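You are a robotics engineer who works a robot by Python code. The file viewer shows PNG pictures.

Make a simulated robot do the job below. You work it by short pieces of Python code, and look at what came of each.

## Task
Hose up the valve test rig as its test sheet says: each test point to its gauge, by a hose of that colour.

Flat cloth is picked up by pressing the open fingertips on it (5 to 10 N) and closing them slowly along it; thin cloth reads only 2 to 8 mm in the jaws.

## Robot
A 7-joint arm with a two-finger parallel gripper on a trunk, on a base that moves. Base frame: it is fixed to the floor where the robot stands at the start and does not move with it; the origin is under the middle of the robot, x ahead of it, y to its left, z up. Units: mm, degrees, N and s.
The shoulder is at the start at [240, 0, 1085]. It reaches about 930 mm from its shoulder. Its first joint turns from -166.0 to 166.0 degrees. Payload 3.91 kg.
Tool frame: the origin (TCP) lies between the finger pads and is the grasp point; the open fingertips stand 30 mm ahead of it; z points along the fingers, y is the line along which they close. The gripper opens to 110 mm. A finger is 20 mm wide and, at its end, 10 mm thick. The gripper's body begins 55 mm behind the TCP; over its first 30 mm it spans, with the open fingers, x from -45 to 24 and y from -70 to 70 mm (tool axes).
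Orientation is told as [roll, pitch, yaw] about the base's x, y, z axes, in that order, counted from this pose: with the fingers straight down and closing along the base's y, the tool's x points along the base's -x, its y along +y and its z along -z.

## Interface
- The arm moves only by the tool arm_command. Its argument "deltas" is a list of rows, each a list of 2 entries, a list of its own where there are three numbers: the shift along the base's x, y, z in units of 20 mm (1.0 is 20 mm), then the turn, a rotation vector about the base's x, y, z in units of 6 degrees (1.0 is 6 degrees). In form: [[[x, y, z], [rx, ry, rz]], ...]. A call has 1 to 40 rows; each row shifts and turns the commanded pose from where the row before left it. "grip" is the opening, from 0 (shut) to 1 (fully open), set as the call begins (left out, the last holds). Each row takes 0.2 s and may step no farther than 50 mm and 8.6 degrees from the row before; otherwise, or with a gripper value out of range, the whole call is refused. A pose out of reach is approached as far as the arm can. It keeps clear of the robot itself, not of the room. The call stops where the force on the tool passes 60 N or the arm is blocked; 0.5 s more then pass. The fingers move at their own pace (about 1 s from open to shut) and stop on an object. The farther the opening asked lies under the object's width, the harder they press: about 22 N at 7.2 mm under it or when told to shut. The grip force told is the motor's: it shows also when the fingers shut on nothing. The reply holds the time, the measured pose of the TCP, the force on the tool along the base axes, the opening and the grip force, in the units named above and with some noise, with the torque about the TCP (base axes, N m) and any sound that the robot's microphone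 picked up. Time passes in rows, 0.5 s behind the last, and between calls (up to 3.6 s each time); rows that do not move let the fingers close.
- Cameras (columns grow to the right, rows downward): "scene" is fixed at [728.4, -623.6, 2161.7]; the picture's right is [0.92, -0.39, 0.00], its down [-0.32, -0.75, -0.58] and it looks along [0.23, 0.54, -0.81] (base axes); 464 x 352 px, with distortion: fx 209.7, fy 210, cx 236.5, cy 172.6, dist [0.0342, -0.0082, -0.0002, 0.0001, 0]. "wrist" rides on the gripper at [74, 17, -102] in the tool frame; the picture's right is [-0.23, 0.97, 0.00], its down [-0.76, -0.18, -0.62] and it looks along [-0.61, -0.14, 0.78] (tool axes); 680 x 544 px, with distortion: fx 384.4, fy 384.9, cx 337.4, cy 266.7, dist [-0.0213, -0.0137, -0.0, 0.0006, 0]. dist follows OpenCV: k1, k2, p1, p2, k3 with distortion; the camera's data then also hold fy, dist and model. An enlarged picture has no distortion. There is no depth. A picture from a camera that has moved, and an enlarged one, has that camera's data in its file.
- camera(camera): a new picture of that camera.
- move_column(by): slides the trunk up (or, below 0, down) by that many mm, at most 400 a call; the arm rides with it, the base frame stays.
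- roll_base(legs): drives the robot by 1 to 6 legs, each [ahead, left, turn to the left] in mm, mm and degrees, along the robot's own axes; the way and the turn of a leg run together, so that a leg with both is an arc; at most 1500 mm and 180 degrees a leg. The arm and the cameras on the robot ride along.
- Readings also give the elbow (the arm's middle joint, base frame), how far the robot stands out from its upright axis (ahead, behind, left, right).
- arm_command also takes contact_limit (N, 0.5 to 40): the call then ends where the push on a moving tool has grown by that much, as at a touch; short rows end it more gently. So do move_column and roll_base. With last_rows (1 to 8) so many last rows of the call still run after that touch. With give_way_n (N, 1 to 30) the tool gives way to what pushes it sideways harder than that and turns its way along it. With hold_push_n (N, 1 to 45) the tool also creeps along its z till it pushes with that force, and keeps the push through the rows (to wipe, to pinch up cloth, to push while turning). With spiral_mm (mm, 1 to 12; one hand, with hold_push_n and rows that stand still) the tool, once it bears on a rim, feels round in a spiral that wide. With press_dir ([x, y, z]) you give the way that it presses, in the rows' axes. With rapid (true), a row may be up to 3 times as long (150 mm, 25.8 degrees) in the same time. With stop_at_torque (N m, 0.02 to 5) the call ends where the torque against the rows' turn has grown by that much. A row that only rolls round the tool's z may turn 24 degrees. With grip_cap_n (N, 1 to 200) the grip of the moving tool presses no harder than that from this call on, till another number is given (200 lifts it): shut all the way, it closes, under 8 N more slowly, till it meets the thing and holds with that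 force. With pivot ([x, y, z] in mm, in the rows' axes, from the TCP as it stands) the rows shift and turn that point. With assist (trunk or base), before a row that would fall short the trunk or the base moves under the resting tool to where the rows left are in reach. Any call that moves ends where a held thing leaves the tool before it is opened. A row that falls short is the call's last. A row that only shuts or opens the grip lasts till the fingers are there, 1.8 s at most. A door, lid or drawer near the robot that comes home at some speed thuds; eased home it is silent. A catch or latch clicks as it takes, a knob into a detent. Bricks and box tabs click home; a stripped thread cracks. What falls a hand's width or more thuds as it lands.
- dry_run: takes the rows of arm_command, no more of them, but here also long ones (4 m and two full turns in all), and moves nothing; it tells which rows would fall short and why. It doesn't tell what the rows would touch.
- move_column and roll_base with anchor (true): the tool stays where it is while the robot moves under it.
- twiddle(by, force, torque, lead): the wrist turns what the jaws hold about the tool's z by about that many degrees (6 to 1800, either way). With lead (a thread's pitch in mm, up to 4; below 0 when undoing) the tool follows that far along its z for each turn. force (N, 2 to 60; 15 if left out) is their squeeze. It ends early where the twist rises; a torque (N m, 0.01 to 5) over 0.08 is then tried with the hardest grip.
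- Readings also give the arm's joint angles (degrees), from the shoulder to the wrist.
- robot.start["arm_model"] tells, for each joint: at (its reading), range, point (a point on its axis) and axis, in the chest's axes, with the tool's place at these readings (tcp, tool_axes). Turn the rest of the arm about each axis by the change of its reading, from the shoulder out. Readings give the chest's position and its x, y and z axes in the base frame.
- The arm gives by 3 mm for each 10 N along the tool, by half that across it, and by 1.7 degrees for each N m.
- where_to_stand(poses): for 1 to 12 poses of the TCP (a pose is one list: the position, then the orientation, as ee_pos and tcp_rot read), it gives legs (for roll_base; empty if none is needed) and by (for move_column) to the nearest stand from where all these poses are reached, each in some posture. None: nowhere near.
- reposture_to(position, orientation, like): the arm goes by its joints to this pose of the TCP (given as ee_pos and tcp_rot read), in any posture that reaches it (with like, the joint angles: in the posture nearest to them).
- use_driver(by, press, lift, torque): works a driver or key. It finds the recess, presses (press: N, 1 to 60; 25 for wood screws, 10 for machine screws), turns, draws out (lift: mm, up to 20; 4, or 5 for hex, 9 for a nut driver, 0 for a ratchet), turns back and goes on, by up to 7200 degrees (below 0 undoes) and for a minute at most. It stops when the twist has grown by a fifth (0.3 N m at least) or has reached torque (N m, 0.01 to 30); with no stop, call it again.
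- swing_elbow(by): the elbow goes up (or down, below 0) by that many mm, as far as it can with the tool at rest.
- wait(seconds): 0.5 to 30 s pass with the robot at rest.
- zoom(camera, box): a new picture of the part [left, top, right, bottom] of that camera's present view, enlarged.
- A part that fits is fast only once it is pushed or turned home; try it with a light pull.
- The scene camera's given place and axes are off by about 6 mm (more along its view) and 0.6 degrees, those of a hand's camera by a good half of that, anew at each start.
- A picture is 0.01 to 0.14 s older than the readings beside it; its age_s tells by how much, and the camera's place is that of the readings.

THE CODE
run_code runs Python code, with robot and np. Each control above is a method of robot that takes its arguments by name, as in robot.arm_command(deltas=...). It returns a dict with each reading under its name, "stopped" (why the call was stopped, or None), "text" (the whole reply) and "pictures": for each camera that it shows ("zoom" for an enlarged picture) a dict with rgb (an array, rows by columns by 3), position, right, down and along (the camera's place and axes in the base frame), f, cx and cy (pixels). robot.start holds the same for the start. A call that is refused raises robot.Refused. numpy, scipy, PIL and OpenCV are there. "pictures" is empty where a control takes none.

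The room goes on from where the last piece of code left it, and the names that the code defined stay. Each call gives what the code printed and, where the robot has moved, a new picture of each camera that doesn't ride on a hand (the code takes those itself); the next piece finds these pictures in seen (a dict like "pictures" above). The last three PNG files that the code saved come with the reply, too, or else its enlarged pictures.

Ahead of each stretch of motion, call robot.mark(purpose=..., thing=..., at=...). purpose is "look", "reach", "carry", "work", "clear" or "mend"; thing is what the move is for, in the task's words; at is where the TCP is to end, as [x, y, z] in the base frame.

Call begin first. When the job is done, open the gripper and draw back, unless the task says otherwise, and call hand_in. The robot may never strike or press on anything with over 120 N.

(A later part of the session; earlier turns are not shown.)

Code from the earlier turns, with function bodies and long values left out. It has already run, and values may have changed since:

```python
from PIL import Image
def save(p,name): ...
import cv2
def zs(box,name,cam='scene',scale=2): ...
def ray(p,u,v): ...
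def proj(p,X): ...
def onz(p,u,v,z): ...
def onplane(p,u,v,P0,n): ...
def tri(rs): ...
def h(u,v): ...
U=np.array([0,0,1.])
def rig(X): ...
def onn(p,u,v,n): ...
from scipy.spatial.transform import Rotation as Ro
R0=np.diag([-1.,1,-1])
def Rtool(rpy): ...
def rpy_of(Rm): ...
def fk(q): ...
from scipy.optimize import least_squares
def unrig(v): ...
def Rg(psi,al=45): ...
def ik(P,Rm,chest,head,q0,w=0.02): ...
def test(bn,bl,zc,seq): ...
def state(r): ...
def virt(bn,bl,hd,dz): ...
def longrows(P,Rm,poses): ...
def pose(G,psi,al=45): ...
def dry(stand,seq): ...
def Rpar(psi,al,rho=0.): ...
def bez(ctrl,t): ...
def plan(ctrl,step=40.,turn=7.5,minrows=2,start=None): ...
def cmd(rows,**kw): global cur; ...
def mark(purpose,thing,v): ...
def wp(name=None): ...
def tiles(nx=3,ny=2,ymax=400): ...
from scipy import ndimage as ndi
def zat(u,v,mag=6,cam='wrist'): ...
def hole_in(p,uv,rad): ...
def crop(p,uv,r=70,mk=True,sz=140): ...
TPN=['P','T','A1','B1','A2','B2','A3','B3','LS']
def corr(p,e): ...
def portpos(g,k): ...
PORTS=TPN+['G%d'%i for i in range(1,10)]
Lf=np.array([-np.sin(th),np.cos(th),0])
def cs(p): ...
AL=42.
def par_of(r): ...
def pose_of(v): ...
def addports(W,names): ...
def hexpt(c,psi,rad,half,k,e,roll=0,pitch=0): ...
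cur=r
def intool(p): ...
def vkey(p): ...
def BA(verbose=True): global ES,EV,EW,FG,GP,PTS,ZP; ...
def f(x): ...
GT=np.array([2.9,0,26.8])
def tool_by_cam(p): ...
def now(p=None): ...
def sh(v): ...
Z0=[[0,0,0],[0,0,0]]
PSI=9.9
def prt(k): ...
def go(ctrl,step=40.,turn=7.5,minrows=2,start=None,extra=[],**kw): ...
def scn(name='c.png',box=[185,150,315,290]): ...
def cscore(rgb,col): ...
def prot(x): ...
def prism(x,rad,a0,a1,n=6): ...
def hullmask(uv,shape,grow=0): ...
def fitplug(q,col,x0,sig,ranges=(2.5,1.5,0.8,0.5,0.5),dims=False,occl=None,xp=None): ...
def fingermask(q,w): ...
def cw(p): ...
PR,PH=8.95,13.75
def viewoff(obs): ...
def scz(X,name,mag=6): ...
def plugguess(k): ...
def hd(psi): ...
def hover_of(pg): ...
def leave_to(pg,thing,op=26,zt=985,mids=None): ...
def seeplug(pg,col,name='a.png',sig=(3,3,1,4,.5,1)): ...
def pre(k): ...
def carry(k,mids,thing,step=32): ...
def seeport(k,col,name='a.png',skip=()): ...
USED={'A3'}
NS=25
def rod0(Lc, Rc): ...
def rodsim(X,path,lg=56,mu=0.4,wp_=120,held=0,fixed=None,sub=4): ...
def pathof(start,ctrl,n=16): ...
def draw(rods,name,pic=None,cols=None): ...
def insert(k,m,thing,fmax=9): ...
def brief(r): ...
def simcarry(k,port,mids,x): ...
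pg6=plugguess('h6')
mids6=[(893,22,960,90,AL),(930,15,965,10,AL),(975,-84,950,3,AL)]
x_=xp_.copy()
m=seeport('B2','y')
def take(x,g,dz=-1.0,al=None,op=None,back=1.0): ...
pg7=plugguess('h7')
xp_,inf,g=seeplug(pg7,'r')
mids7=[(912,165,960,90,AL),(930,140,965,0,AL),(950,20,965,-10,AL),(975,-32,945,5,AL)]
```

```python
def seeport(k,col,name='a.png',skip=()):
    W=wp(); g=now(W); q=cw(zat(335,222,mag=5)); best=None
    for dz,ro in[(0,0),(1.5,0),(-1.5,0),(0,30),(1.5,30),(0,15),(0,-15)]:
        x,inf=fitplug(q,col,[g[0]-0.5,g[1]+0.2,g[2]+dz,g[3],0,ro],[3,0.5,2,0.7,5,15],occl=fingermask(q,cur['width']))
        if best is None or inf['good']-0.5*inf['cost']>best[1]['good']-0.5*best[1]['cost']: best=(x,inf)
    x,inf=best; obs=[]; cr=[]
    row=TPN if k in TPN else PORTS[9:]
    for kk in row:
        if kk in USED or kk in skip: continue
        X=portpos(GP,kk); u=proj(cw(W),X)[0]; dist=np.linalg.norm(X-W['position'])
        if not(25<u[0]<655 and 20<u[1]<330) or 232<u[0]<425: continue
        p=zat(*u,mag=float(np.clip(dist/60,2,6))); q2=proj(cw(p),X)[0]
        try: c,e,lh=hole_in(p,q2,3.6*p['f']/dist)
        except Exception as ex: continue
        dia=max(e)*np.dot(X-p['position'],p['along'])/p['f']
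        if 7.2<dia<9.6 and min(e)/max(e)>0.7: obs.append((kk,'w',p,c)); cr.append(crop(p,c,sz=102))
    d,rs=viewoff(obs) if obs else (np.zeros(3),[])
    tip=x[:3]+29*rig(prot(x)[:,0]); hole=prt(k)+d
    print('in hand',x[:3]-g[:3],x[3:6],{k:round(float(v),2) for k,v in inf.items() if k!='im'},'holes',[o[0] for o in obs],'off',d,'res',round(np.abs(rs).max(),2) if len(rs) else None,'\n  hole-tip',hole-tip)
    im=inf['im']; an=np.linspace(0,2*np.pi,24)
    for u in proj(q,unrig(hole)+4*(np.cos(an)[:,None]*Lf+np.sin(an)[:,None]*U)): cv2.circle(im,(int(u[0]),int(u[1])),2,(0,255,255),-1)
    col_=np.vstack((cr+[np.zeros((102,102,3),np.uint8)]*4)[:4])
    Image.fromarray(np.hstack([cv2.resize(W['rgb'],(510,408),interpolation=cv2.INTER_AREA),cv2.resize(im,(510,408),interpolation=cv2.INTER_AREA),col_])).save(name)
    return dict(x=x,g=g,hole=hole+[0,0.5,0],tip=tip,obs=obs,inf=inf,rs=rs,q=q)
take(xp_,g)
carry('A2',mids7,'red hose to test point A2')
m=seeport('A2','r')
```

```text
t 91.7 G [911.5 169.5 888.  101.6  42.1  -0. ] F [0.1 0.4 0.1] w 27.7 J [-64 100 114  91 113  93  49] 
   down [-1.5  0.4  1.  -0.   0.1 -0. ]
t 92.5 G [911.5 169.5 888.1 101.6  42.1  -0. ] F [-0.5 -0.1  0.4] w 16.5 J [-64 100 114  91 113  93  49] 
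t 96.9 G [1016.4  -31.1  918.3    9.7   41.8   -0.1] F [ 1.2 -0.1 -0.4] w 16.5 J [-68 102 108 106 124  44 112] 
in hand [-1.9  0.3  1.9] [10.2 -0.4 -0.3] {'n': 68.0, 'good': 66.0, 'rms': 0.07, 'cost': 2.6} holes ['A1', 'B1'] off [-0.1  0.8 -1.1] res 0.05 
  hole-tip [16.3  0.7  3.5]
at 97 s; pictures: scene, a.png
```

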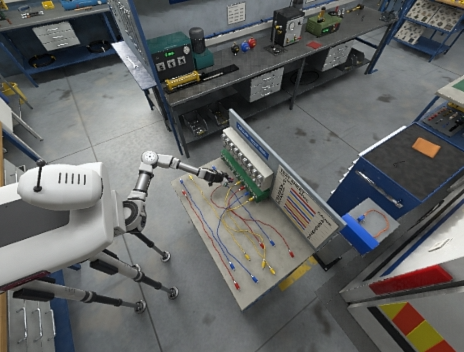

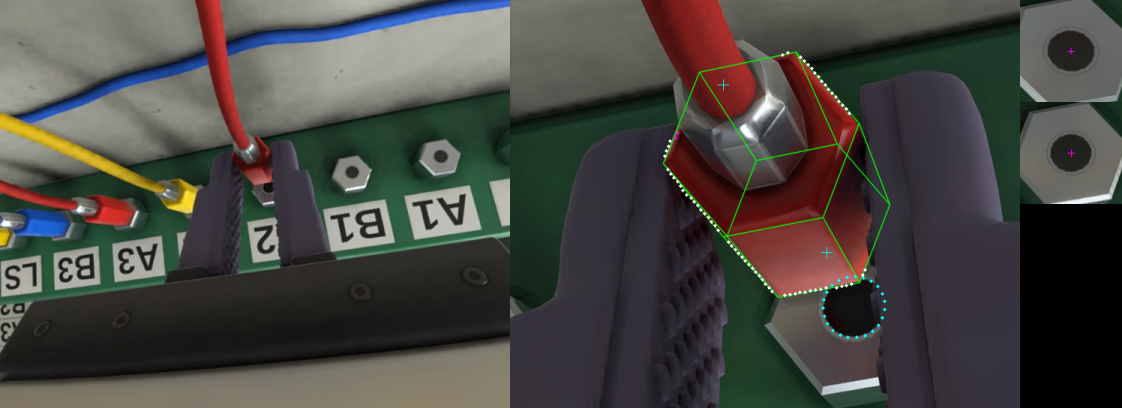

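```python
insert('A2',m,'red plug at test point A2')
pg8=plugguess('h8')
leave_to(pg8,('red plug in test point A2','blue hose for B1'),op=28,zt=975)
xp_,inf,g=seeplug(pg8,'b')
mids8=[(975,146,960,90,AL),(965,120,965,5,AL),(975,20,945,0,AL)]
simcarry('h8','B1',mids8,xp_); pn=scn('b.png',[185,150,325,310])
```

```text
t 101.0 G [1044.9  -30.3  921.     9.6   41.6   -0.1] F [-1.7 -0.2 -0.7] w 16.5 J [-65 102 109  99 120  43 116] stopped in row 18: touch heard: snap
   depth 11.5 lateral [ 0.3 -0.4] snap True
t 102.2 G [1044.9  -30.3  921.     9.7   41.6    0. ] F [ 1.3  0.2 -2.8] w 16.5 J [-65 102 109 100 120  43 116] stopped in row 4: touch
   pull moved 0.1
t 102.9 G [1045.4  -31.9  922.4    9.7   41.6    0. ] F [ 0.4 -0.4 -0.9] w 27.8 J [-65 102 109  99 120  43 116] 
t 106.2 G [977.7 134.6 923.9 100.5  42.1   0.2] F [-0.3  0.1  0.3] w 27.8 J [-54  99 110  77 111  96  56] 
plug [979.2 150.1 888.1 101.1   0.1   0.1] guess [979.1 148.  888.6 100.3] {'n': 114, 'good': 114, 'rms': 0.05, 'cost': np.float64(2.04)}
h8 B1 R [ 993.6 -539.3  888.7] -> [array([ 993.6, -533.6,  886.9]), array([ 993.5, -536.2,  886.9])] min l -538.0 min n 877.0 889.0
at 106 s; pictures: scene, a.png, b.png
```

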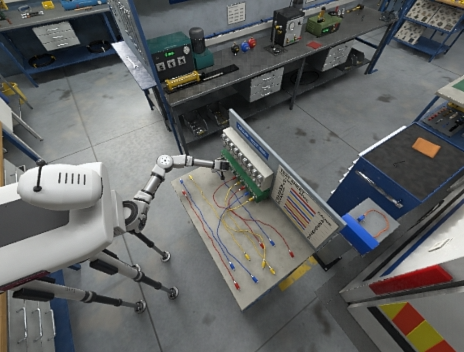

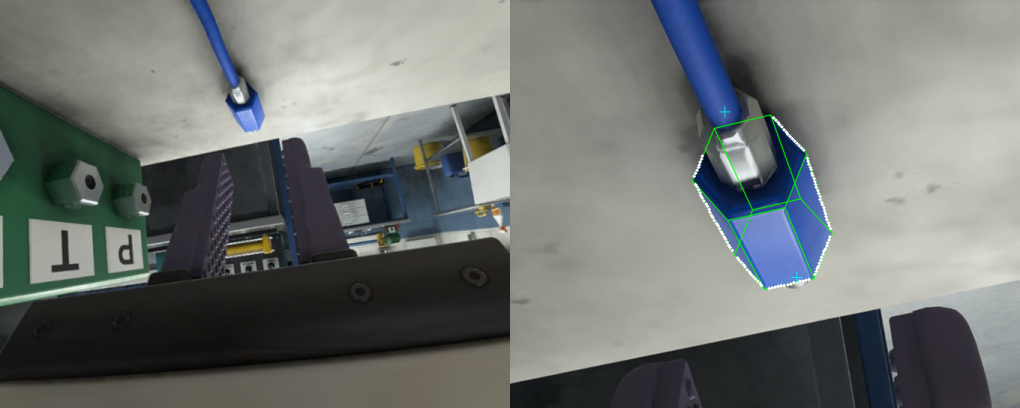

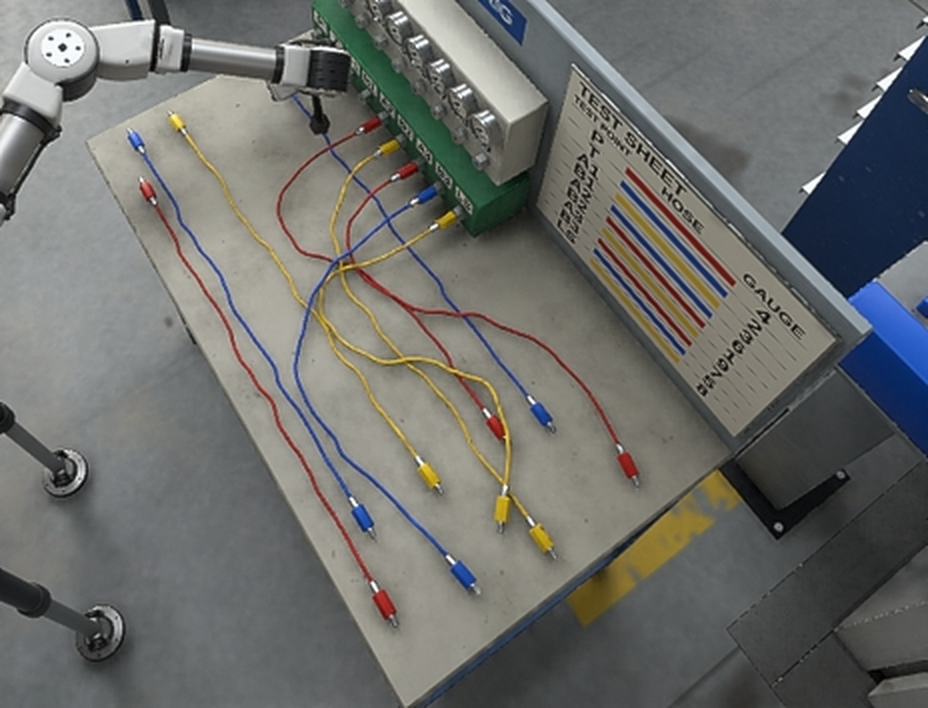

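```python
take(xp_,g)
carry('B1',mids8,'blue hose to test point B1')
m=seeport('B1','b')
```

```text
t 108.3 G [980.9 150.6 887.7 100.9  42.3   0.1] F [0.6 0.4 0. ] w 27.8 J [-54  96 113  74 114  92  56] 
   down [ 0.8  0.1  0.3 -0.4  0.3  0.1]
t 108.8 G [980.9 150.6 887.7 100.9  42.3   0.1] F [0.6 0.6 0.8] w 17.0 J [-54  96 113  74 114  92  56] 
t 112.6 G [1015.5   21.7  916.5   10.    41.6   -0.1] F [-0.6  0.8 -0.7] w 17.0 J [-72 104 111 103 120  38 118] 
in hand [-2.1  0.5  1.3] [10.3 -1.5 -0.4] {'n': 64.0, 'good': 64.0, 'rms': 0.06, 'cost': 1.58} holes ['T', 'A1'] off [ 0.5  0.4 -0.7] res 0.03 
  hole-tip [16.8 -0.2  5.4]
at 113 s; pictures: scene, a.png
```

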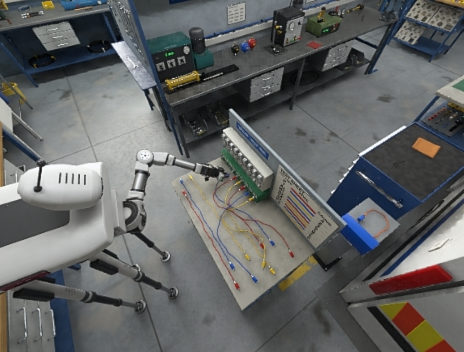

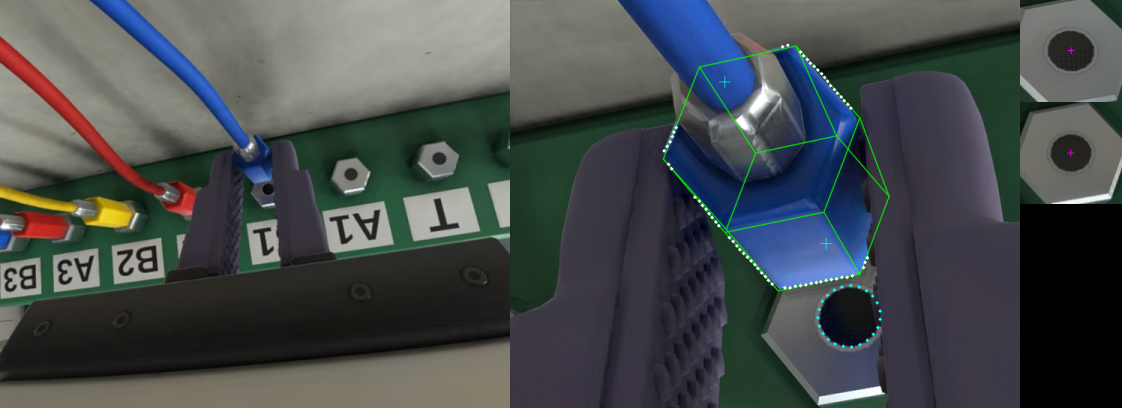

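```python
insert('B1',m,'blue plug at test point B1')
pg4=plugguess('h4')
leave_to(pg4,('blue plug in test point B1','yellow hose for A1'),op=28,zt=975)
xp_,inf,g=seeplug(pg4,'y')
mids4=[(795,164,960,92,AL),(880,110,965,30,AL),(965,71,945,PSI,AL)]
simcarry('h4','A1',mids4,xp_); pn=scn('b.png',[185,150,325,310])
```

```text
t 116.7 G [1044.    22.2  921.6   10.    43.    -0.2] F [-3.8  1.8 -0.3] w 16.7 J [-69 104 111  98 118  37 120] stopped in row 18: touch heard: snap
   depth 10.9 lateral [1.1 0.9] snap True
t 118.0 G [1044.    22.3  921.6   10.    43.6    0. ] F [ 1.9  1.6 -0.3] w 16.7 J [-69 104 111  98 120  37 119] stopped in row 4: touch
   pull moved 0.6
t 119.0 G [1044.6   18.7  922.7   10.    43.6    0. ] F [-0.7 -0.4 -0.8] w 28.0 J [-69 103 111  98 120  37 119] 
t 122.3 G [789.7 153.2 924.1 100.7  41.9  -0.2] F [-0.2  0.   0.1] w 28.0 J [-80 104 107 119 113 100  40] 
plug [790.4 167.3 887.3 102.3  -0.    0.2] guess [791.2 166.9 888.6 100.3] {'n': 110, 'good': 110, 'rms': 0.05, 'cost': np.float64(2.72)}
h4 A1 R [ 819.9 -520.9  888.7] -> [array([ 818.7, -506.5,  886.9]), array([ 819.6, -513.9,  886.9])] min l -521.0 min n 789.0 812.0
at 122 s; pictures: scene, a.png, b.png
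```

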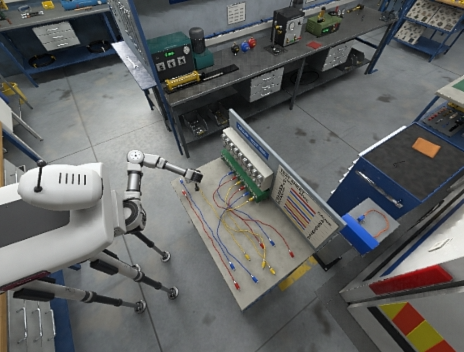

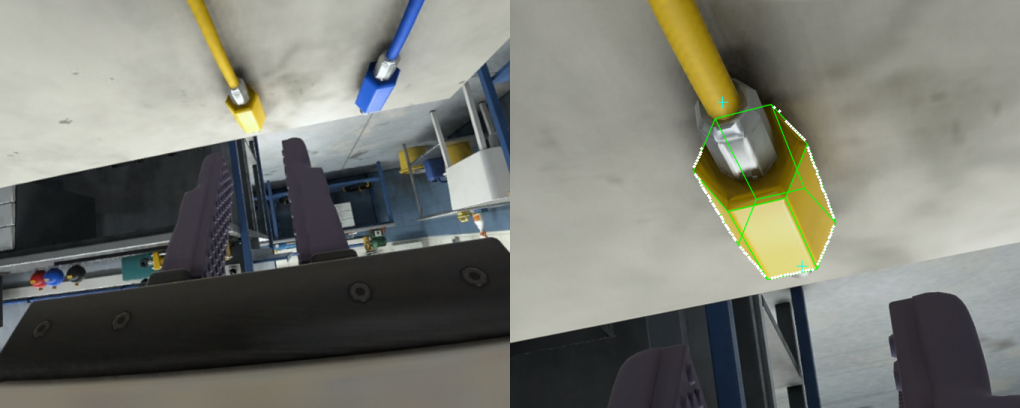

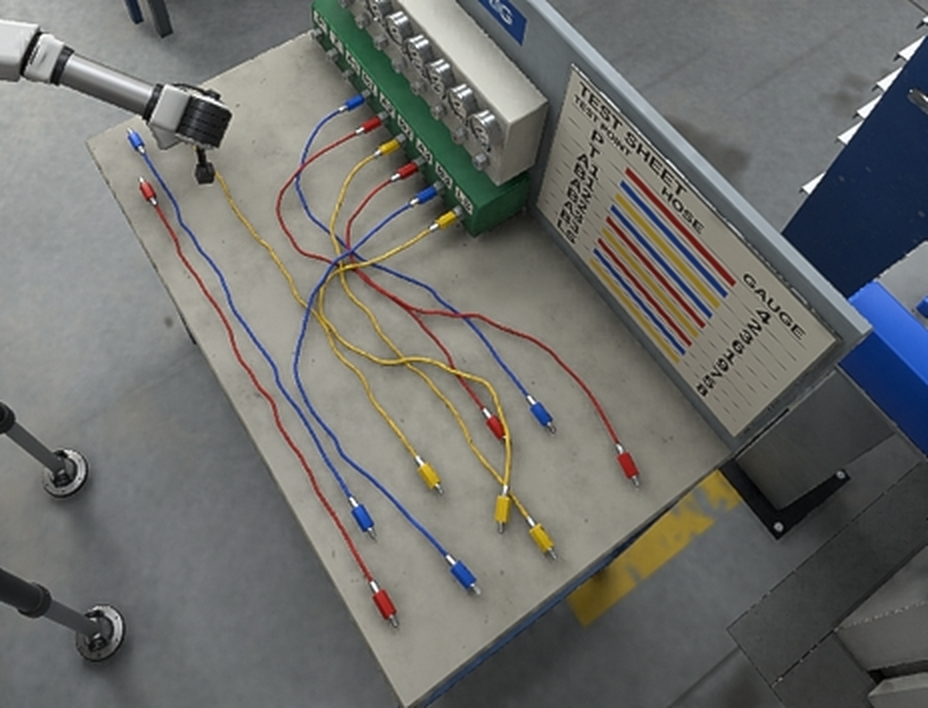

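```python
take(xp_,g)
carry('A1',mids4,'yellow hose to test point A1')
m=seeport('A1','y')
```

```text
t 124.4 G [791.6 167.8 887.5 102.1  41.8  -0.2] F [ 0.4  1.2 -0.3] w 28.0 J [-80 102 112 116 116  98  39] 
   down [ 0.8  0.2  1.1 -0.2 -0.1 -0.1]
t 124.9 G [791.6 167.6 887.5 102.1  41.8  -0.1] F [ 0.4  0.9 -0.6] w 16.8 J [-80 102 112 116 116  98  39] 
t 128.5 G [1017.5   70.5  918.    10.    42.     0.1] F [-0.  -0.2 -0.8] w 16.8 J [-75 106 113 100 114  33 125] 
in hand [-0.7  0.4  2.1] [10.4 -0.   0. ] {'n': 68.0, 'good': 68.0, 'rms': 0.04, 'cost': 1.61} holes ['P', 'T'] off [-0.1  1.8 -1.2] res 0.03 
  hole-tip [13.7  2.7  2.6]
at 129 s; pictures: scene, a.png
```

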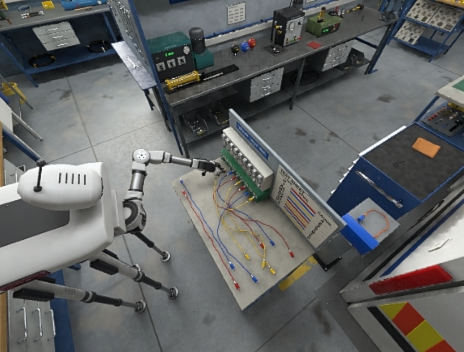

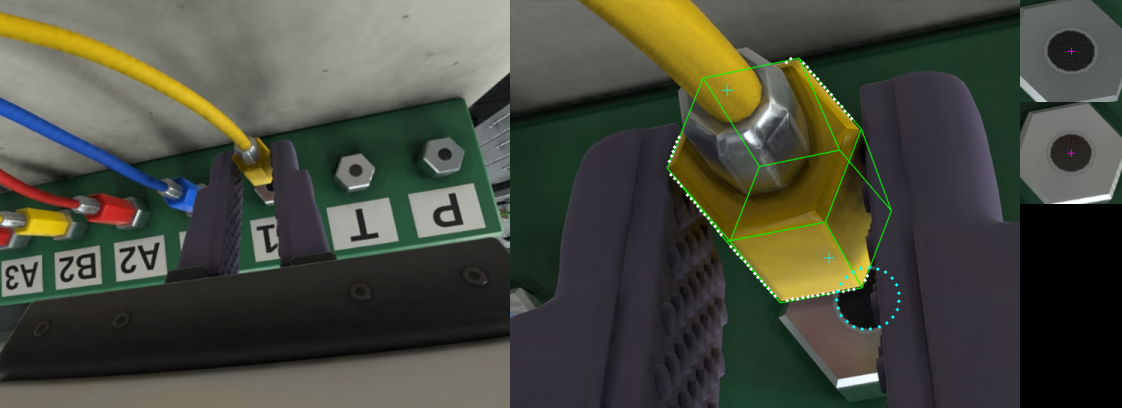

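```python
insert('A1',m,'yellow plug at test point A1')
pg2=plugguess('h2')
leave_to(pg2,('yellow plug in test point A1','blue hose for T'),op=28,zt=975)
xp_,inf,g=seeplug(pg2,'b')
mids2=[(725,170,960,92,AL),(850,135,965,35,AL),(965,123,945,PSI,AL)]
simcarry('h2','T',mids2,xp_); pn=scn('b.png',[185,150,325,310])
```

```text
t 132.6 G [1043.3   73.9  921.1    9.7   42.    -0.1] F [-1.9 -2.1  2.5] w 16.8 J [-72 105 114  94 109  32 131] stopped in row 17: touch heard: snap
   depth 12.0 lateral [-0.5  2.5] snap True
t 133.8 G [1043.3   73.8  921.2    9.7   42.1    0. ] F [ 1.5 -0.7  2.7] w 16.8 J [-72 105 114  94 109  32 130] stopped in row 4: touch
   pull moved -0.8
t 134.6 G [1042.6   75.6  920.2    9.9   42.1    0.1] F [ 0.6 -0.6  0.5] w 27.7 J [-72 105 114  94 109  32 130] 
t 137.9 G [716.2 160.1 921.6  99.4  42.   -0.2] F [-0.1 -0.8 -0.3] w 27.7 J [-90 105 108 132 117 100  38] 
plug [719.  173.1 886.8 100.   -0.1   0.2] guess [718.8 171.8 888.6  99.1] {'n': 113, 'good': 113, 'rms': 0.05, 'cost': np.float64(3.52)}
h2 T R [ 717.8 -516.7  888.7] -> [array([ 714.3, -422.8,  886.9]), array([ 717. , -434.3,  886.9])] min l -515.0 min n 714.0 714.0
at 138 s; pictures: scene, a.png, b.png
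```

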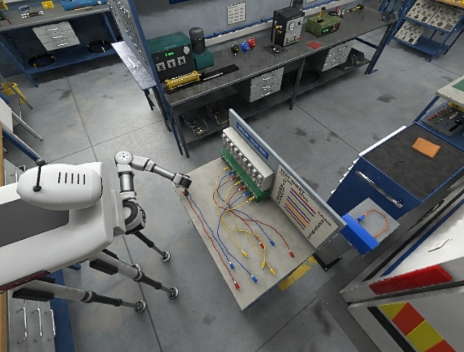

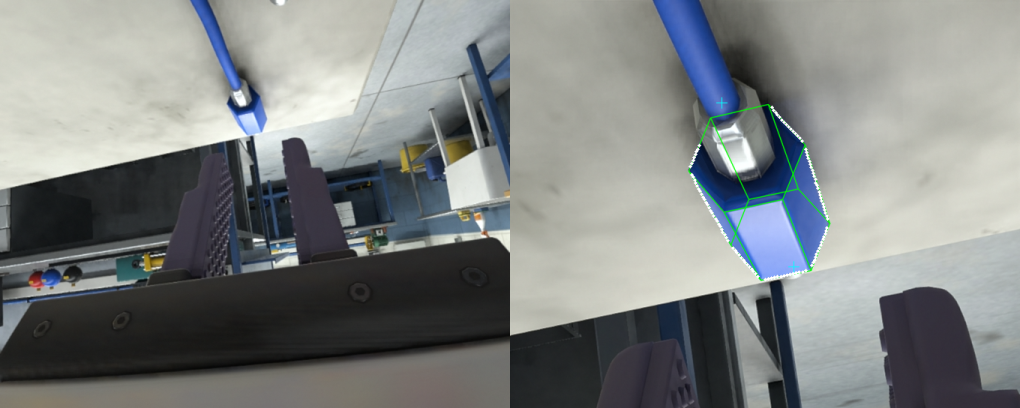

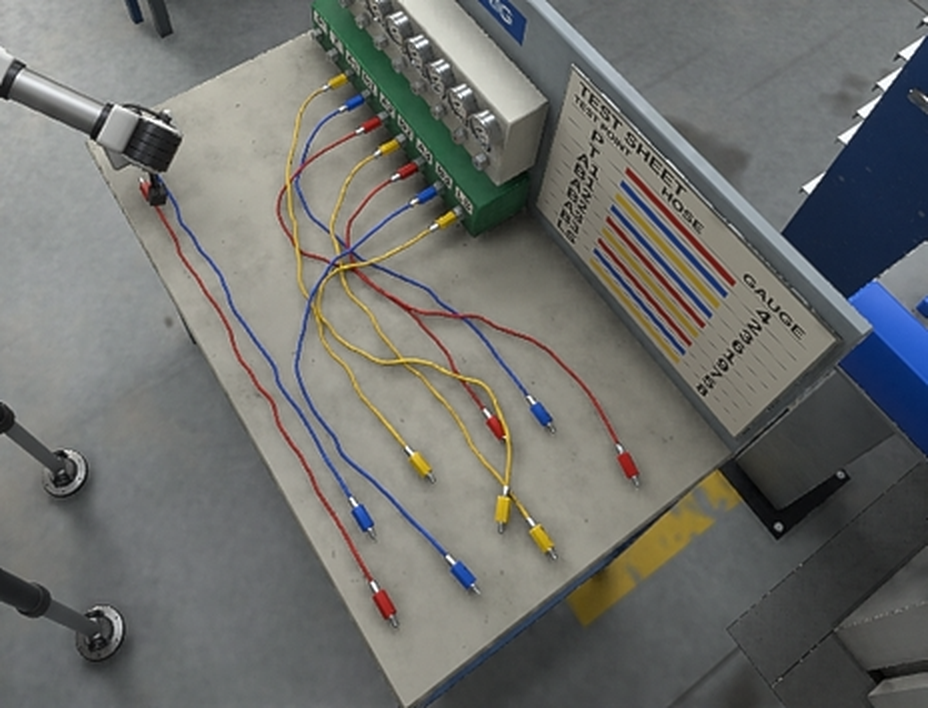

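```python
take(xp_,g)
carry('T',mids2,'blue hose to test point T')
m=seeport('T','b')
```

```text
t 140.0 G [719.  174.2 888.4  99.9  41.9   0.5] F [ 0.9 -0.1  0.6] w 27.7 J [-90 102 112 130 120  98  38] 
   down [ 0.2 -0.8  1.7 -0.1 -0.1  0.5]
t 140.8 G [718.9 174.  888.2  99.9  41.9   0.5] F [0.2 1.1 0.7] w 16.9 J [-90 102 112 130 120  98  38] 
t 144.4 G [1017.3  125.4  920.3   10.3   41.9   -0.3] F [-0.   1.1  0.3] w 16.7 J [-79 103 111  95 106  31 139] 
in hand [-2.   0.5  1.7] [10.5 -0.8 -0.5] {'n': 62.0, 'good': 61.0, 'rms': 0.06, 'cost': 1.58} holes ['P'] off [-0.3  0.8 -0.8] res 0.01 
  hole-tip [17.5 -0.3  1.9]
at 145 s; pictures: scene, a.png
```

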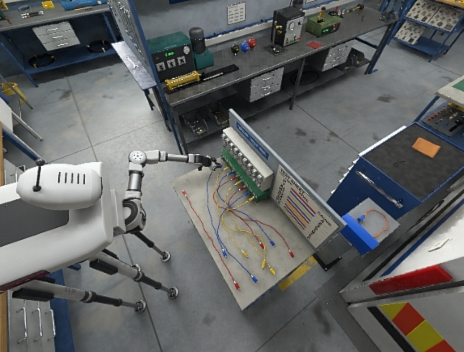

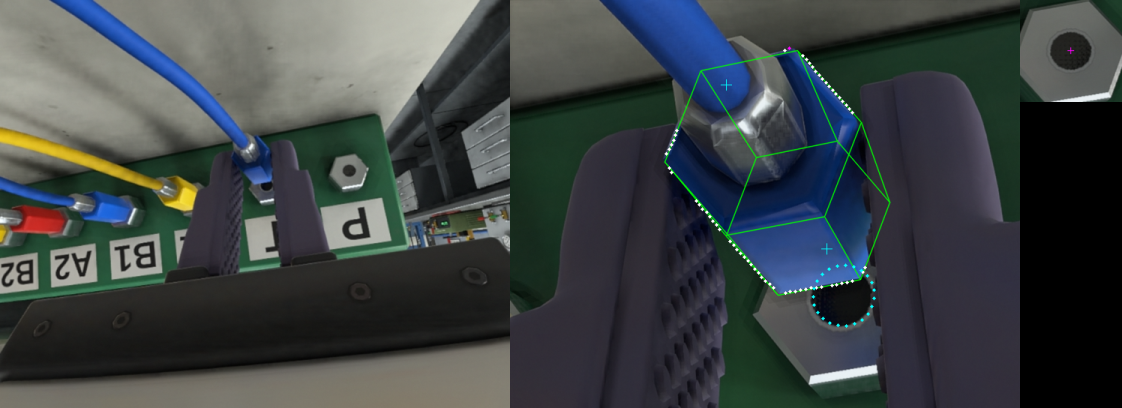

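```python
def ringfit(q,hole,occ):
    """shift (l,z) of the hole from the dark disc's visible rim"""
    gr=cv2.GaussianBlur(q['rgb'].astype(np.float32).mean(2),(0,0),1.0); d=np.zeros(2); an=np.linspace(0,2*np.pi,48,endpoint=False); E_=np.stack([np.cos(an),np.sin(an)],1)
    for rg in(2.0,1.0,0.6):
        rr=np.arange(4-rg,4+rg,0.04); M=[]
        for e in E_:
            def S(r):
                u=proj(q,unrig(hole)+(d[0]+r*e[0])[:,None]*Lf+(d[1]+r*e[1])[:,None]*U); return ndi.map_coordinates(gr,[u[:,1],u[:,0]],order=1,mode='nearest'),u
            a,_=S(rr-.15); b,u=S(rr+.15); i=(b-a).argmax(); uu=np.clip(np.round(u[i]).astype(int),0,[gr.shape[1]-1,gr.shape[0]-1])
            if b[i]-a[i]>22 and a[i]<0.6*b[i] and not occ[uu[1],uu[0]]: M.append(d+rr[i]*e)
        if len(M)<12: return None
        M=np.array(M); s=least_squares(lambda c:np.linalg.norm(M-c,axis=1)-4.0,d,loss='cauchy',f_scale=0.15); d=s.x
    return d,int((abs(s.fun)<0.25).sum())
def ringcheck(m):
    q=m['q']; x=m['x']; occ=fingermask(q,cur['width']-1.5)|hullmask(proj(q,prism(x,PR,-PH,PH)),q['rgb'].shape,5)
    rf=ringfit(q,m['hole']-[0,0.5,0],occ); print('   rim fit',rf); return rf
ringcheck(m)
insert('T',m,'blue plug at test point T')
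pg1=plugguess('h1')
leave_to(pg1,('blue plug in test point T','red hose for P'),op=28,zt=975)
xp_,inf,g=seeplug(pg1,'r')
mids1=[(700,80,960,92,AL),(820,160,965,45,AL),(965,177,945,PSI,AL)]
simcarry('h1','P',mids1,xp_); pn=scn('b.png',[185,150,325,310])
```

```text
rim fit (array([-0.3, -0.1]), 17)
t 148.5 G [1044.9  125.9  921.6   10.    42.    -0.1] F [-2.5  2.6  2.4] w 16.9 J [-75 102 111  89 102  32 144] stopped in row 17: touch heard: snap
   depth 11.9 lateral [0.3 0.9] snap True
t 149.6 G [1045.   126.   921.6    9.9   42.    -0.2] F [-0.1  0.9  0.5] w 16.9 J [-76 102 111  89 102  32 144] stopped in row 3: touch
   pull moved -0.1
t 150.4 G [1044.9  124.2  920.2    9.9   42.    -0.2] F [0.1 0.5 0.1] w 27.9 J [-75 102 111  89 102  32 144] 
t 153.6 G [692.8  61.4 921.   99.3  41.9   0.1] F [-0.6  0.8 -0.2] w 27.9 J [-77 107 108 140 106 105  19] 
plug [693.6  75.5 886.6  99.5   0.    0.3] guess [694.3  75.1 888.6  99.1] {'n': 113, 'good': 113, 'rms': 0.05, 'cost': np.float64(3.9)}
h1 P R [ 686.3 -614.6  888.7] -> [array([ 695.1, -367.3,  886.9]), array([ 698.9, -380.5,  886.9])] min l -612.0 min n 686.0 695.0
at 154 s; pictures: scene, a.png, b.png
```

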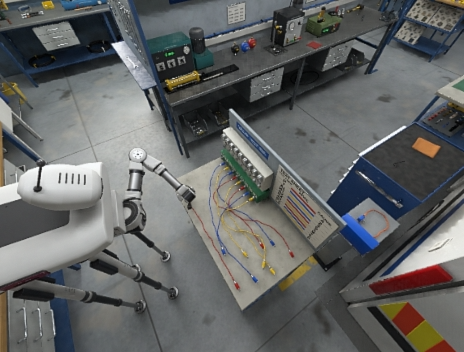

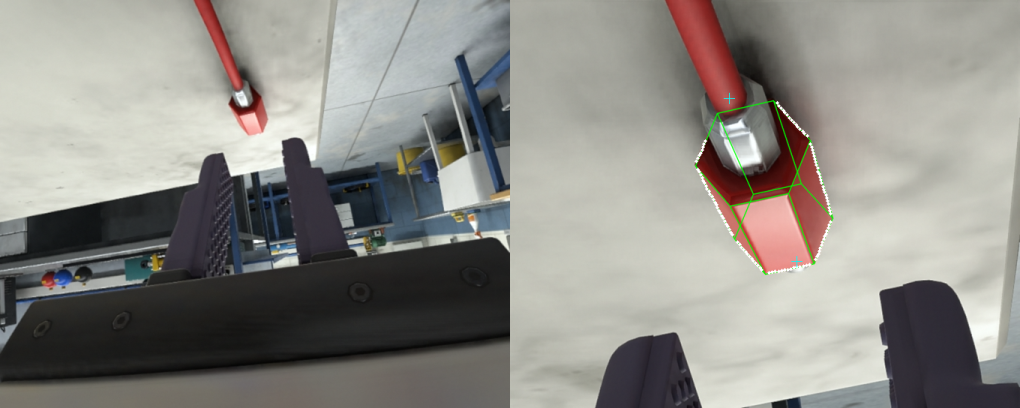

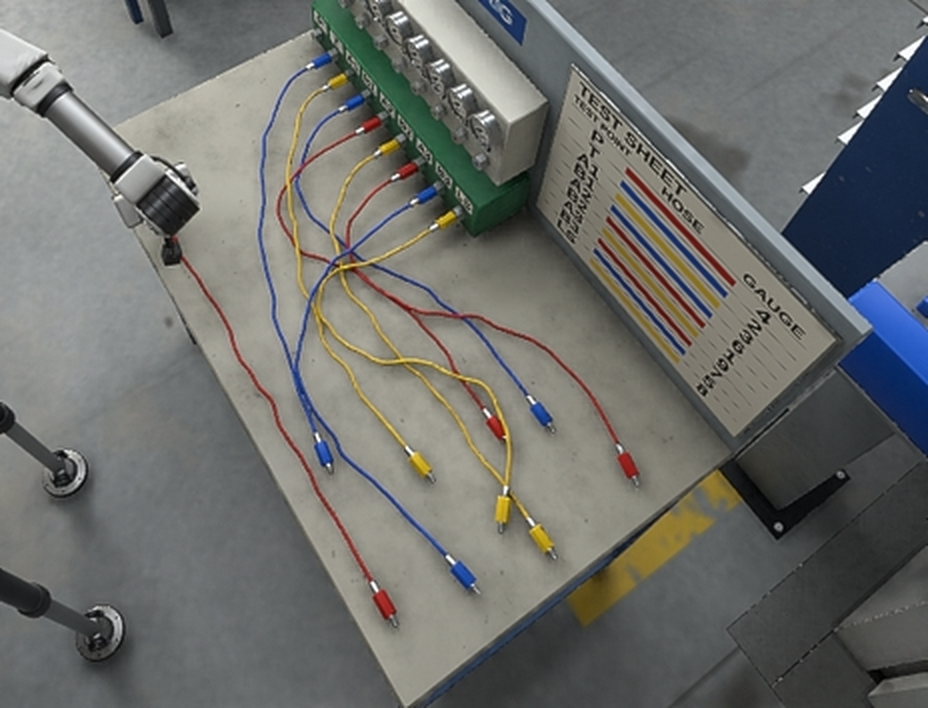

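```python
def pre(k): A=prt(k); return np.r_[A[0]-45,A[1]+1.5,A[2]-7,PSI,AL,0]
take(xp_,g)
carry('P',mids1,'red hose to test point P')
m=seeport('P','r'); rf=ringcheck(m)
```

```text
t 155.7 G [695.   75.8 887.4  99.5  42.1   0. ] F [-0.1  0.2 -1.1] w 27.9 J [-77 105 114 138 112 102  19] 
   down [ 0.9  0.7  2.6 -0.2  0.1 -0. ]
t 156.7 G [695.1  75.8 887.3  99.5  42.1   0. ] F [-0.1 -0.5  0.2] w 16.8 J [-77 105 114 138 112 102  19] 
t 160.6 G [1015.5  176.   914.1   10.1   42.1    0.1] F [ 0.   0.8 -0.2] w 16.8 J [-80 104 115  89  94  26 152] 
in hand [-2.7  0.2  1.4] [10.4 -0.1 -0.2] {'n': 70.0, 'good': 69.0, 'rms': 0.05, 'cost': 1.42} holes [] off [0. 0. 0.] res None 
  hole-tip [18.5 -0.8  8.4]
   rim fit (array([ 1.5, -1.6]), 26)
at 161 s; pictures: scene, a.png
```

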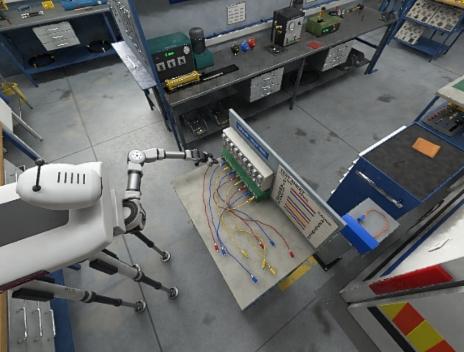

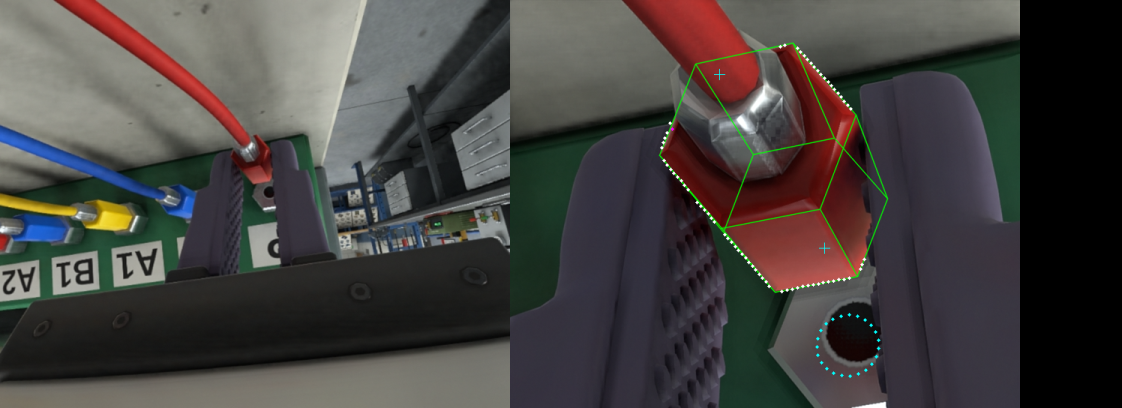

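```python
m['hole']=m['hole']+np.r_[0,rf[0]]
insert('P',m,'red plug at test point P')
pA=zs([185,150,325,310],'a.png'); pB=zs([215,215,305,300],'b.png')
```

```text
t 164.7 G [1045.8  176.7  922.4    9.8   42.    -0.1] F [-2.2 -1.7  2.2] w 16.8 J [-76 102 113  83  89  28 159] stopped in row 18: touch heard: snap
   depth 12.8 lateral [-0.2  1.4] snap True
t 166.0 G [1045.8  176.6  922.4    9.9   42.    -0.1] F [1.6 0.4 0.4] w 16.8 J [-76 102 113  83  89  28 158] stopped in row 4: touch
   pull moved 0.0
at 166 s; pictures: scene, a.png, b.png
```

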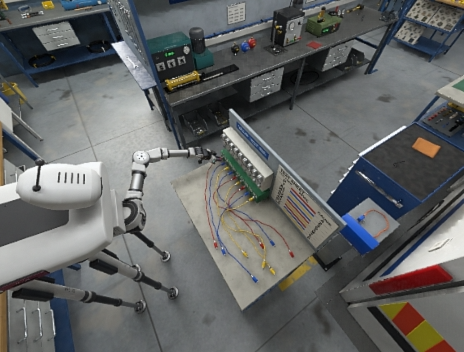

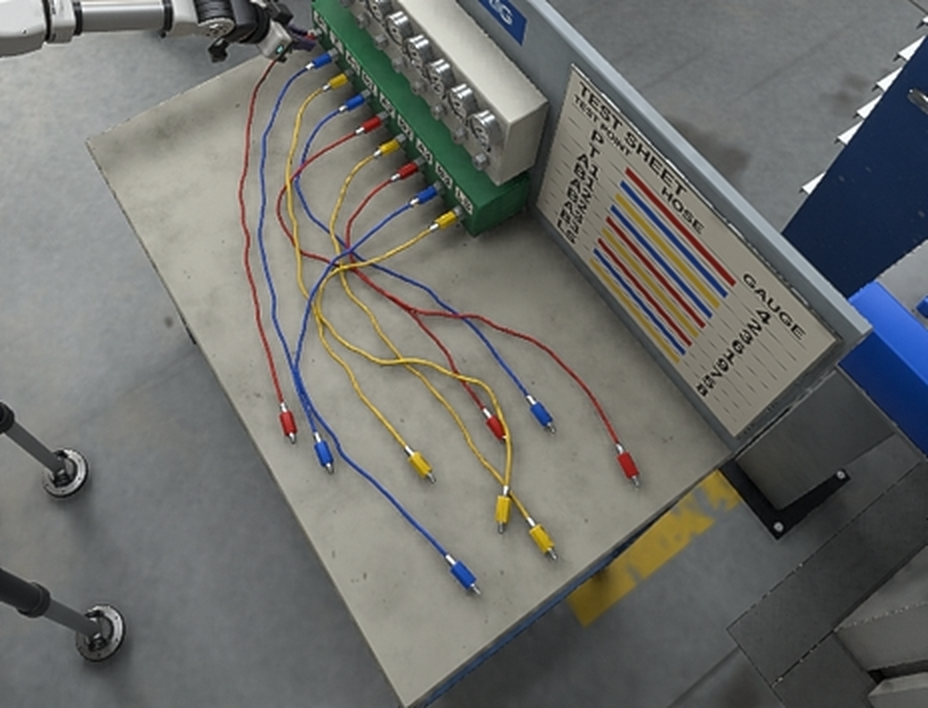

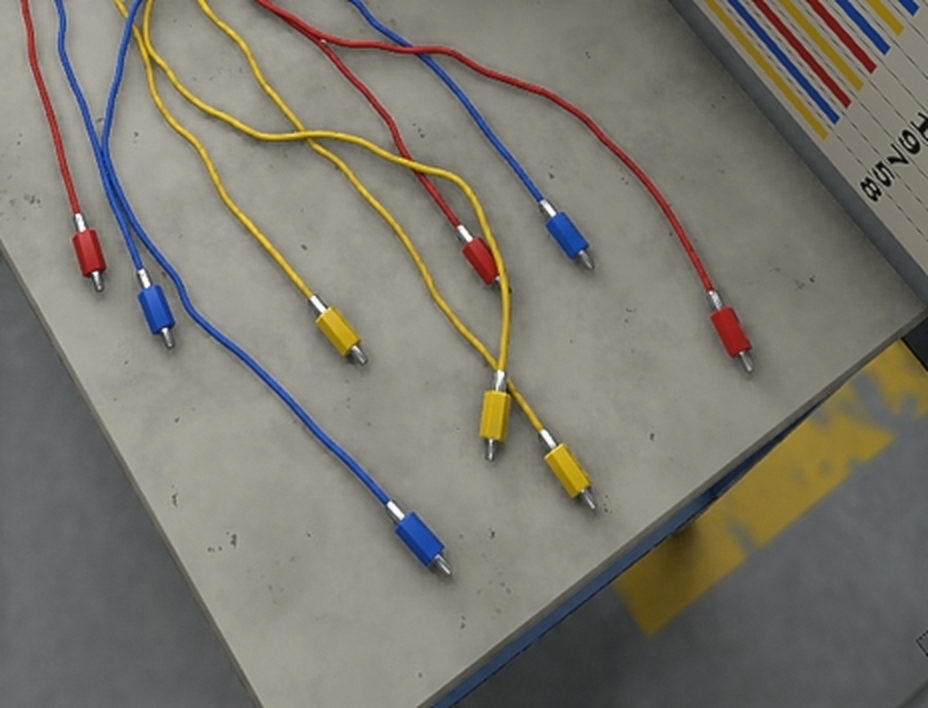

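```python
RP={'h1':((98,291),(78,215)),'h2':((170,347),(141,270)),'h3':((450,575),(390,504)),'h4':((365,363),(313,298)),'h5':((491,460),(500,371)),'h6':((594,508),(543,431)),'h7':((506,293),(461,227)),'h8':((592,269),(543,202)),'h9':((750,373),(712,292))}
def rplug(p,a,b):
    a,b=[onz(cs(p),*h(*q),ZP) for q in(a,b)]; return np.r_[rig((a+b)/2),np.degrees(np.arctan2(*(a-b)[1::-1]))]
RPOS={k:rplug(pB,*v) for k,v in RP.items()}
for k,v in RPOS.items(): print(k,v)
GA={'h1':'G4','h2':'G2','h3':'G5','h4':'G3','h5':'G8','h6':'G9','h7':'G1','h8':'G6','h9':'G7'}
def pose7(v,phi):
    Rm=Rpar(*v[3:6])@Ro.from_euler('z',phi,degrees=True).as_matrix()
    return unrig(v[:3])-Rm@(GT*[np.cos(np.radians(phi)),1,1]),Rm
Pn,Rn=state(cur); print(cur['text'].split('joints allow')[1].split('\n')[0],cur['robot x, y, heading'],rig([152,-33.6,0]))
def dryF(shift,seq):
    B=unrig(shift); ps=[pose7(np.r_[900,60,1050,0,AL,0],-60),]
    ps+=[(P-B,Rm) for P,Rm in [pose7(np.r_[800,-200,1020,-40,AL,0],-180)]+[pose7(np.r_[v,AL,0],-180) for v in seq]]
    print(shift,robot.dry_run(deltas=longrows(Pn,Rn,ps))['text'][:260])
def gp(k): return np.r_[prt(GA[k])-[17,0,0],PSI]
for shf in[(55,-100,0),(70,-140,0)]:
    for grp in[('h1','h2'),('h3','h5'),('h9','h6'),('h4','h7'),('h8',)]:
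        seq=[]
        for k in grp: seq+=[RPOS[k],gp(k)]
        print(grp,end=' '); dryF(shf,seq)
```

```text
h1 [ 697.1 -360.1  888.6  -95.2]
h2 [ 717.5 -419.8  888.6  -90.2]
h3 [ 786.6 -641.6  888.6  -71.7]
h4 [ 817.2 -503.4  888.6  -74.3]
h5 [ 875.1 -608.1  888.6 -123.6]
h6 [ 895.  -662.   888.6  -81.5]
h7 [ 931.4 -520.4  888.6  -81.4]
h8 [ 992.6 -539.8  888.6  -80.7]
h9 [1045.8 -655.3  888.6  -94.6]
 a turn about the tool's z of: [10.0, -330.0] [154.7, -33.4, -0.1] [143.8 -59.6   0. ]
('h1', 'h2') (55, -100, 0) every row is in reach
('h3', 'h5') (55, -100, 0) every row is in reach
('h9', 'h6') (55, -100, 0) every row is in reach
('h4', 'h7') (55, -100, 0) every row is in reach
('h8',) (55, -100, 0) every row is in reach
('h1', 'h2') (70, -140, 0) every row is in reach
('h3', 'h5') (70, -140, 0) every row is in reach
('h9', 'h6') (70, -140, 0) every row is in reach
('h4', 'h7') (70, -140, 0) every row is in reach
('h8',) (70, -140, 0) every row is in reach
at 166 s; pictures: scene
```

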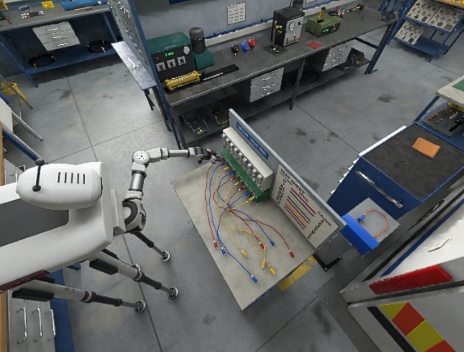

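```python
PHI=0.
def full(x):
    x=np.array(x,float); return np.r_[x,np.r_[0,0,0,0,AL,0,PHI][len(x):]]
def pose_of(v): v=full(v); return pose7(v,v[6])
def par_from(P,Rm,phi):
    a=Ro.from_matrix(Rm@Ro.from_euler('z',-phi,degrees=True).as_matrix()@R0.T).as_euler('ZXY',degrees=True)
    return np.r_[rig(P+Rm@(GT*[np.cos(np.radians(phi)),1,1])),a[0],-a[2],a[1]]
def par_of(r): return par_from(*state(r),PHI)
def now(p=None): return par_from(*tool_by_cam(p or wp()),PHI)
def mark(purpose,thing,v): robot.mark(purpose=purpose,thing=thing,at=[round(float(x),1) for x in pose_of(v)[0]])
def plan(ctrl,step=40.,turn=7.5,minrows=2,start=None):
    c=[full(now() if start is None else start)]+[full(x) for x in ctrl]
    ts=np.linspace(0,1,121); ps=[pose_of(bez(c,t)) for t in ts]
    s=np.r_[0,np.cumsum([max(np.linalg.norm(b[0]-a[0])/step,Ro.from_matrix(b[1]@a[1].T).magnitude()*180/np.pi/turn,1e-9) for a,b in zip(ps,ps[1:])])]
    n=max(minrows,int(np.ceil(s[-1])))
    while True:
        wgt=np.array([min(1,(i+1)/2.5,(n-i)/3.0) for i in range(n)])
        if wgt.sum()>=s[-1]*max(wgt) or n>=40: break
        n+=1
    u=np.cumsum(wgt)/wgt.sum()*s[-1]
    vs=[bez(c,np.interp(x,s,ts)) for x in u]
    return longrows(*ps[0],[pose_of(v) for v in vs]),vs
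def brief(r):
    s=r['stopped']; s=None if s is None else s.split(';')[0].replace('the force on the tool changed by as much as was asked','touch')
    print('t',r['time_s'],'G',par_of(r),'F',rig(r['force']),'w',r['width'],'J',np.round(r['joint angles']).astype(int),'el',rig(r['elbow']).astype(int),s or '',*[l for l in r['text'].split('\n') if l.startswith('heard') or 'short' in l or 'left the' in l])
g=now(); mid=np.r_[860,-30,1030,-25,AL,0,-100]
rows,vs=plan([np.r_[g+[-45,0,60,0,0,0],0],np.r_[940,110,1030,0,AL,0,-30],mid],step=36,turn=7.8,start=g)
print(len(rows),robot.dry_run(deltas=rows)['text'])
mark('clear','red plug in test point P',mid)
cmd([Z0],grip=30/110)
PHI=-100.; cmd(rows)
hv=np.r_[hover_of(RPOS['h1']),-180]
mark('reach','free plug of the red hose from P',np.r_[RPOS['h1'],AL,0,-180])
dB=unrig([62,-120,0]); cur=robot.roll_base(legs=[[float(dB[0]),float(dB[1]),0]]); brief(cur); print(rig(cur['robot x, y, heading'][:2]+[0]))
rows,vs=plan([np.r_[hv[:3]+[10,25,75],-90,AL,0,-175],hv],step=36,turn=7.8)
d=robot.dry_run(deltas=rows)['text']; print(len(rows),d)
if 'every row' in d:
    PHI=-180.; cmd(rows)
    xp_,inf,g=seeplug(RPOS['h1'],'r')
```

```text
13 every row is in reach
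t 166.9 G [1044.7  178.7  920.4    9.9   42.    -0.1] F [0.2 0.6 0.1] w 29.5 J [-77 102 113  83  89  28 159] el [ 555  210 1214] 
t 170.0 G [ 859.4  -28.6 1029.6  -25.1   41.9   -0.1] F [ 0.  -0.4 -0.2] w 29.5 J [-99 108  91 126  76  37  79] el [ 424  236 1264] 
t 171.8 G [ 919.5 -145.  1028.7  -25.    41.8   -0.2] F [ 0.1  0.2 -0.6] w 29.5 J [-99 108  91 126  76  37  79] el [ 486  121 1264] 
[ 205.6 -178.2    0. ]
11 every row is in reach
t 174.3 G [ 702.4 -344.5  923.7  -95.2   42.1    0.1] F [-0.3  0.5  0.3] w 29.5 J [-82 102 106 141  57  41  60] el [ 582  106 1220] 
plug [ 699.3 -361.8  886.6  -93.2   -0.2   -0.6] guess [ 697.1 -360.1  888.6  -95.2] {'n': 132, 'good': 132, 'rms': 0.08, 'cost': np.float64(6.81)}
at 174 s; pictures: scene, a.png
```

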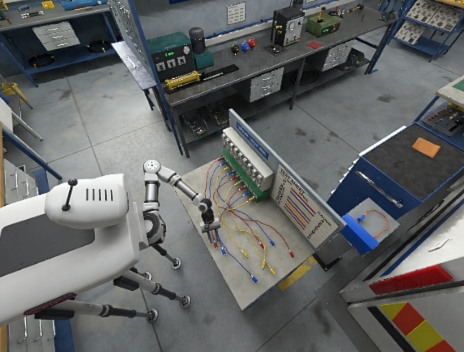

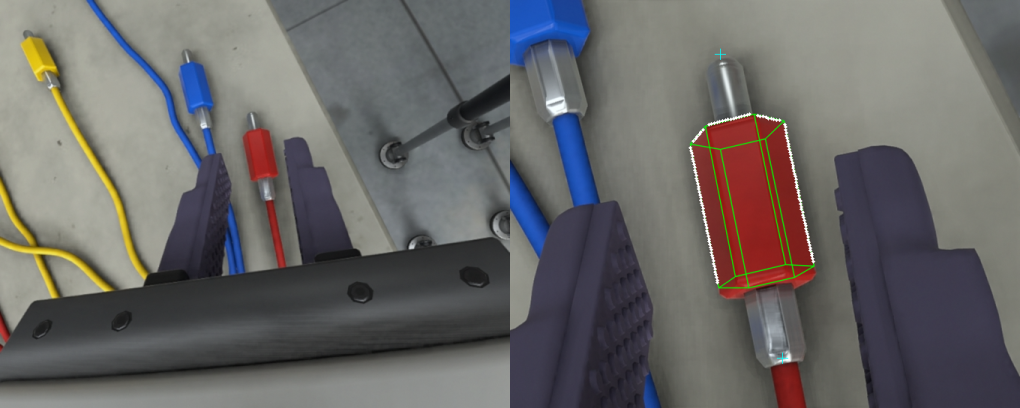

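```python
_prism=prism
def prism(x,rad,a0,a1,n=6):
    P_=_prism(x,rad,a0,a1,n)
    return np.vstack([P_,_prism(x,rad-0.8,a0-0.75,a1+0.75,n)]) if n==6 else P_
_seeplug=seeplug
def seeplug(pg,col,name='a.png',sig=(4,4,1,6,2,3),op=26):
    W=wp(); g=now(W); q=cw(zat(*proj(cw(W),unrig(pg[:3]))[0],mag=3.0)); best=None
    for dn,dl in[(0,0),(2.5,0),(-2.5,0),(0,2.5),(0,-2.5),(3,3),(3,-3),(-3,3),(-3,-3),(6,0),(-6,0),(0,6),(0,-6)]:
        try: x,inf=fitplug(q,col,np.r_[pg[:3]+[dn,dl,0],pg[3],0,0],sig,xp=np.r_[pg[:2],887.6,pg[3],0,0])
        except Exception: continue
        if best is None or inf['good']>best[1]['good']: best=(x,inf)
        if inf['good']>140 and inf['good']>0.95*inf['n']: break
    x,inf=best; print('plug',x[:6],'guess',pg,{k:round(float(v),2) for k,v in inf.items() if k!='im'})
    im=W['rgb'].copy(); a=hd(x[3]); b=hd(x[3]+90)
    for I,Q in((im,cw(W)),(inf['im'],q)):
        for s in(-1,1):
            P_=[unrig(np.r_[x[:2],884]+f*a+s*y*b) for f,y in[(-11,op/2),(3,op/2),(3,op/2+11),(-11,op/2+11)]]
            cv2.polylines(I,[np.round(proj(Q,P_)).astype(np.int32)],True,(255,0,255),1,cv2.LINE_AA)
    Image.fromarray(np.hstack([cv2.resize(im,(510,408),interpolation=cv2.INTER_AREA),cv2.resize(inf['im'],(510,408),interpolation=cv2.INTER_AREA)])).save(name)
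    return x,inf,g
xp_,inf,g=seeplug(RPOS['h1'],'r',op=24)
TPof={'h1':'P','h2':'T','h3':'B3','h4':'A1','h5':'LS','h6':'B2','h7':'A2','h8':'B1','h9':'A3'}
def rodnow(k):
    A=prt(TPof[k])-[17,0,0]; R_=RPOS[k]; Rf=R_[:3]-29*hd(R_[3]); best=None
    for s in np.arange(60,520,6.):
        P_=np.array([bez([A-[29,0,0],A-[29+s,0,35],Rf-0.6*s*hd(R_[3]),Rf],t) for t in np.linspace(0,1,80)]); s_=np.r_[0,np.cumsum(np.linalg.norm(np.diff(P_,axis=0),axis=1))]
        if s_[-1]>=630: break
    return np.vstack([A,np.stack([np.interp(np.linspace(0,s_[-1],NS+1),s_,P_[:,i]) for i in range(3)],1),R_[:3]])
def pre(k): A=prt(k); return np.r_[A[0]-45,A[1]+1.5,A[2]-1.6,PSI,AL,0]
def sim2(k,mids,par=(80,.3,120)):
    e=pre(GA[k]); p=pathof(np.r_[RPOS[k],AL,0],list(mids)+[e],24)+pathof(e,[e+[28,0,0,0,0,0]],1)
    o=rodsim(rodnow(k),p,*par,held=1,fixed=True,sub=3); return o
mids=[(697,-355,1010,-85,AL),(800,-120,1090,-10,AL),(930,20,1050,PSI,AL)]
o=sim2('h1',mids); draw(o[::12]+[o[-1]],'b.png'); print(o[-1][::3].round())
```

```text
plug [ 699.4 -361.4  886.8  -93.2   -0.4   -2.4] guess [ 697.1 -360.1  888.6  -95.2] {'n': 130.0, 'good': 130.0, 'rms': 0.04, 'cost': 2.42}
[[1044.  175.  923.]
 [ 966.  171.  911.]
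 [ 897.  148.  889.]
 [ 837.  103.  883.]
 [ 807.   36.  883.]
 [ 844.  -25.  883.]
 [ 912.  -33.  907.]
 [ 961.  -10.  960.]
 [1001.   13. 1021.]
 [1073.   21. 1044.]]
at 174 s; pictures: a.png, b.png
```

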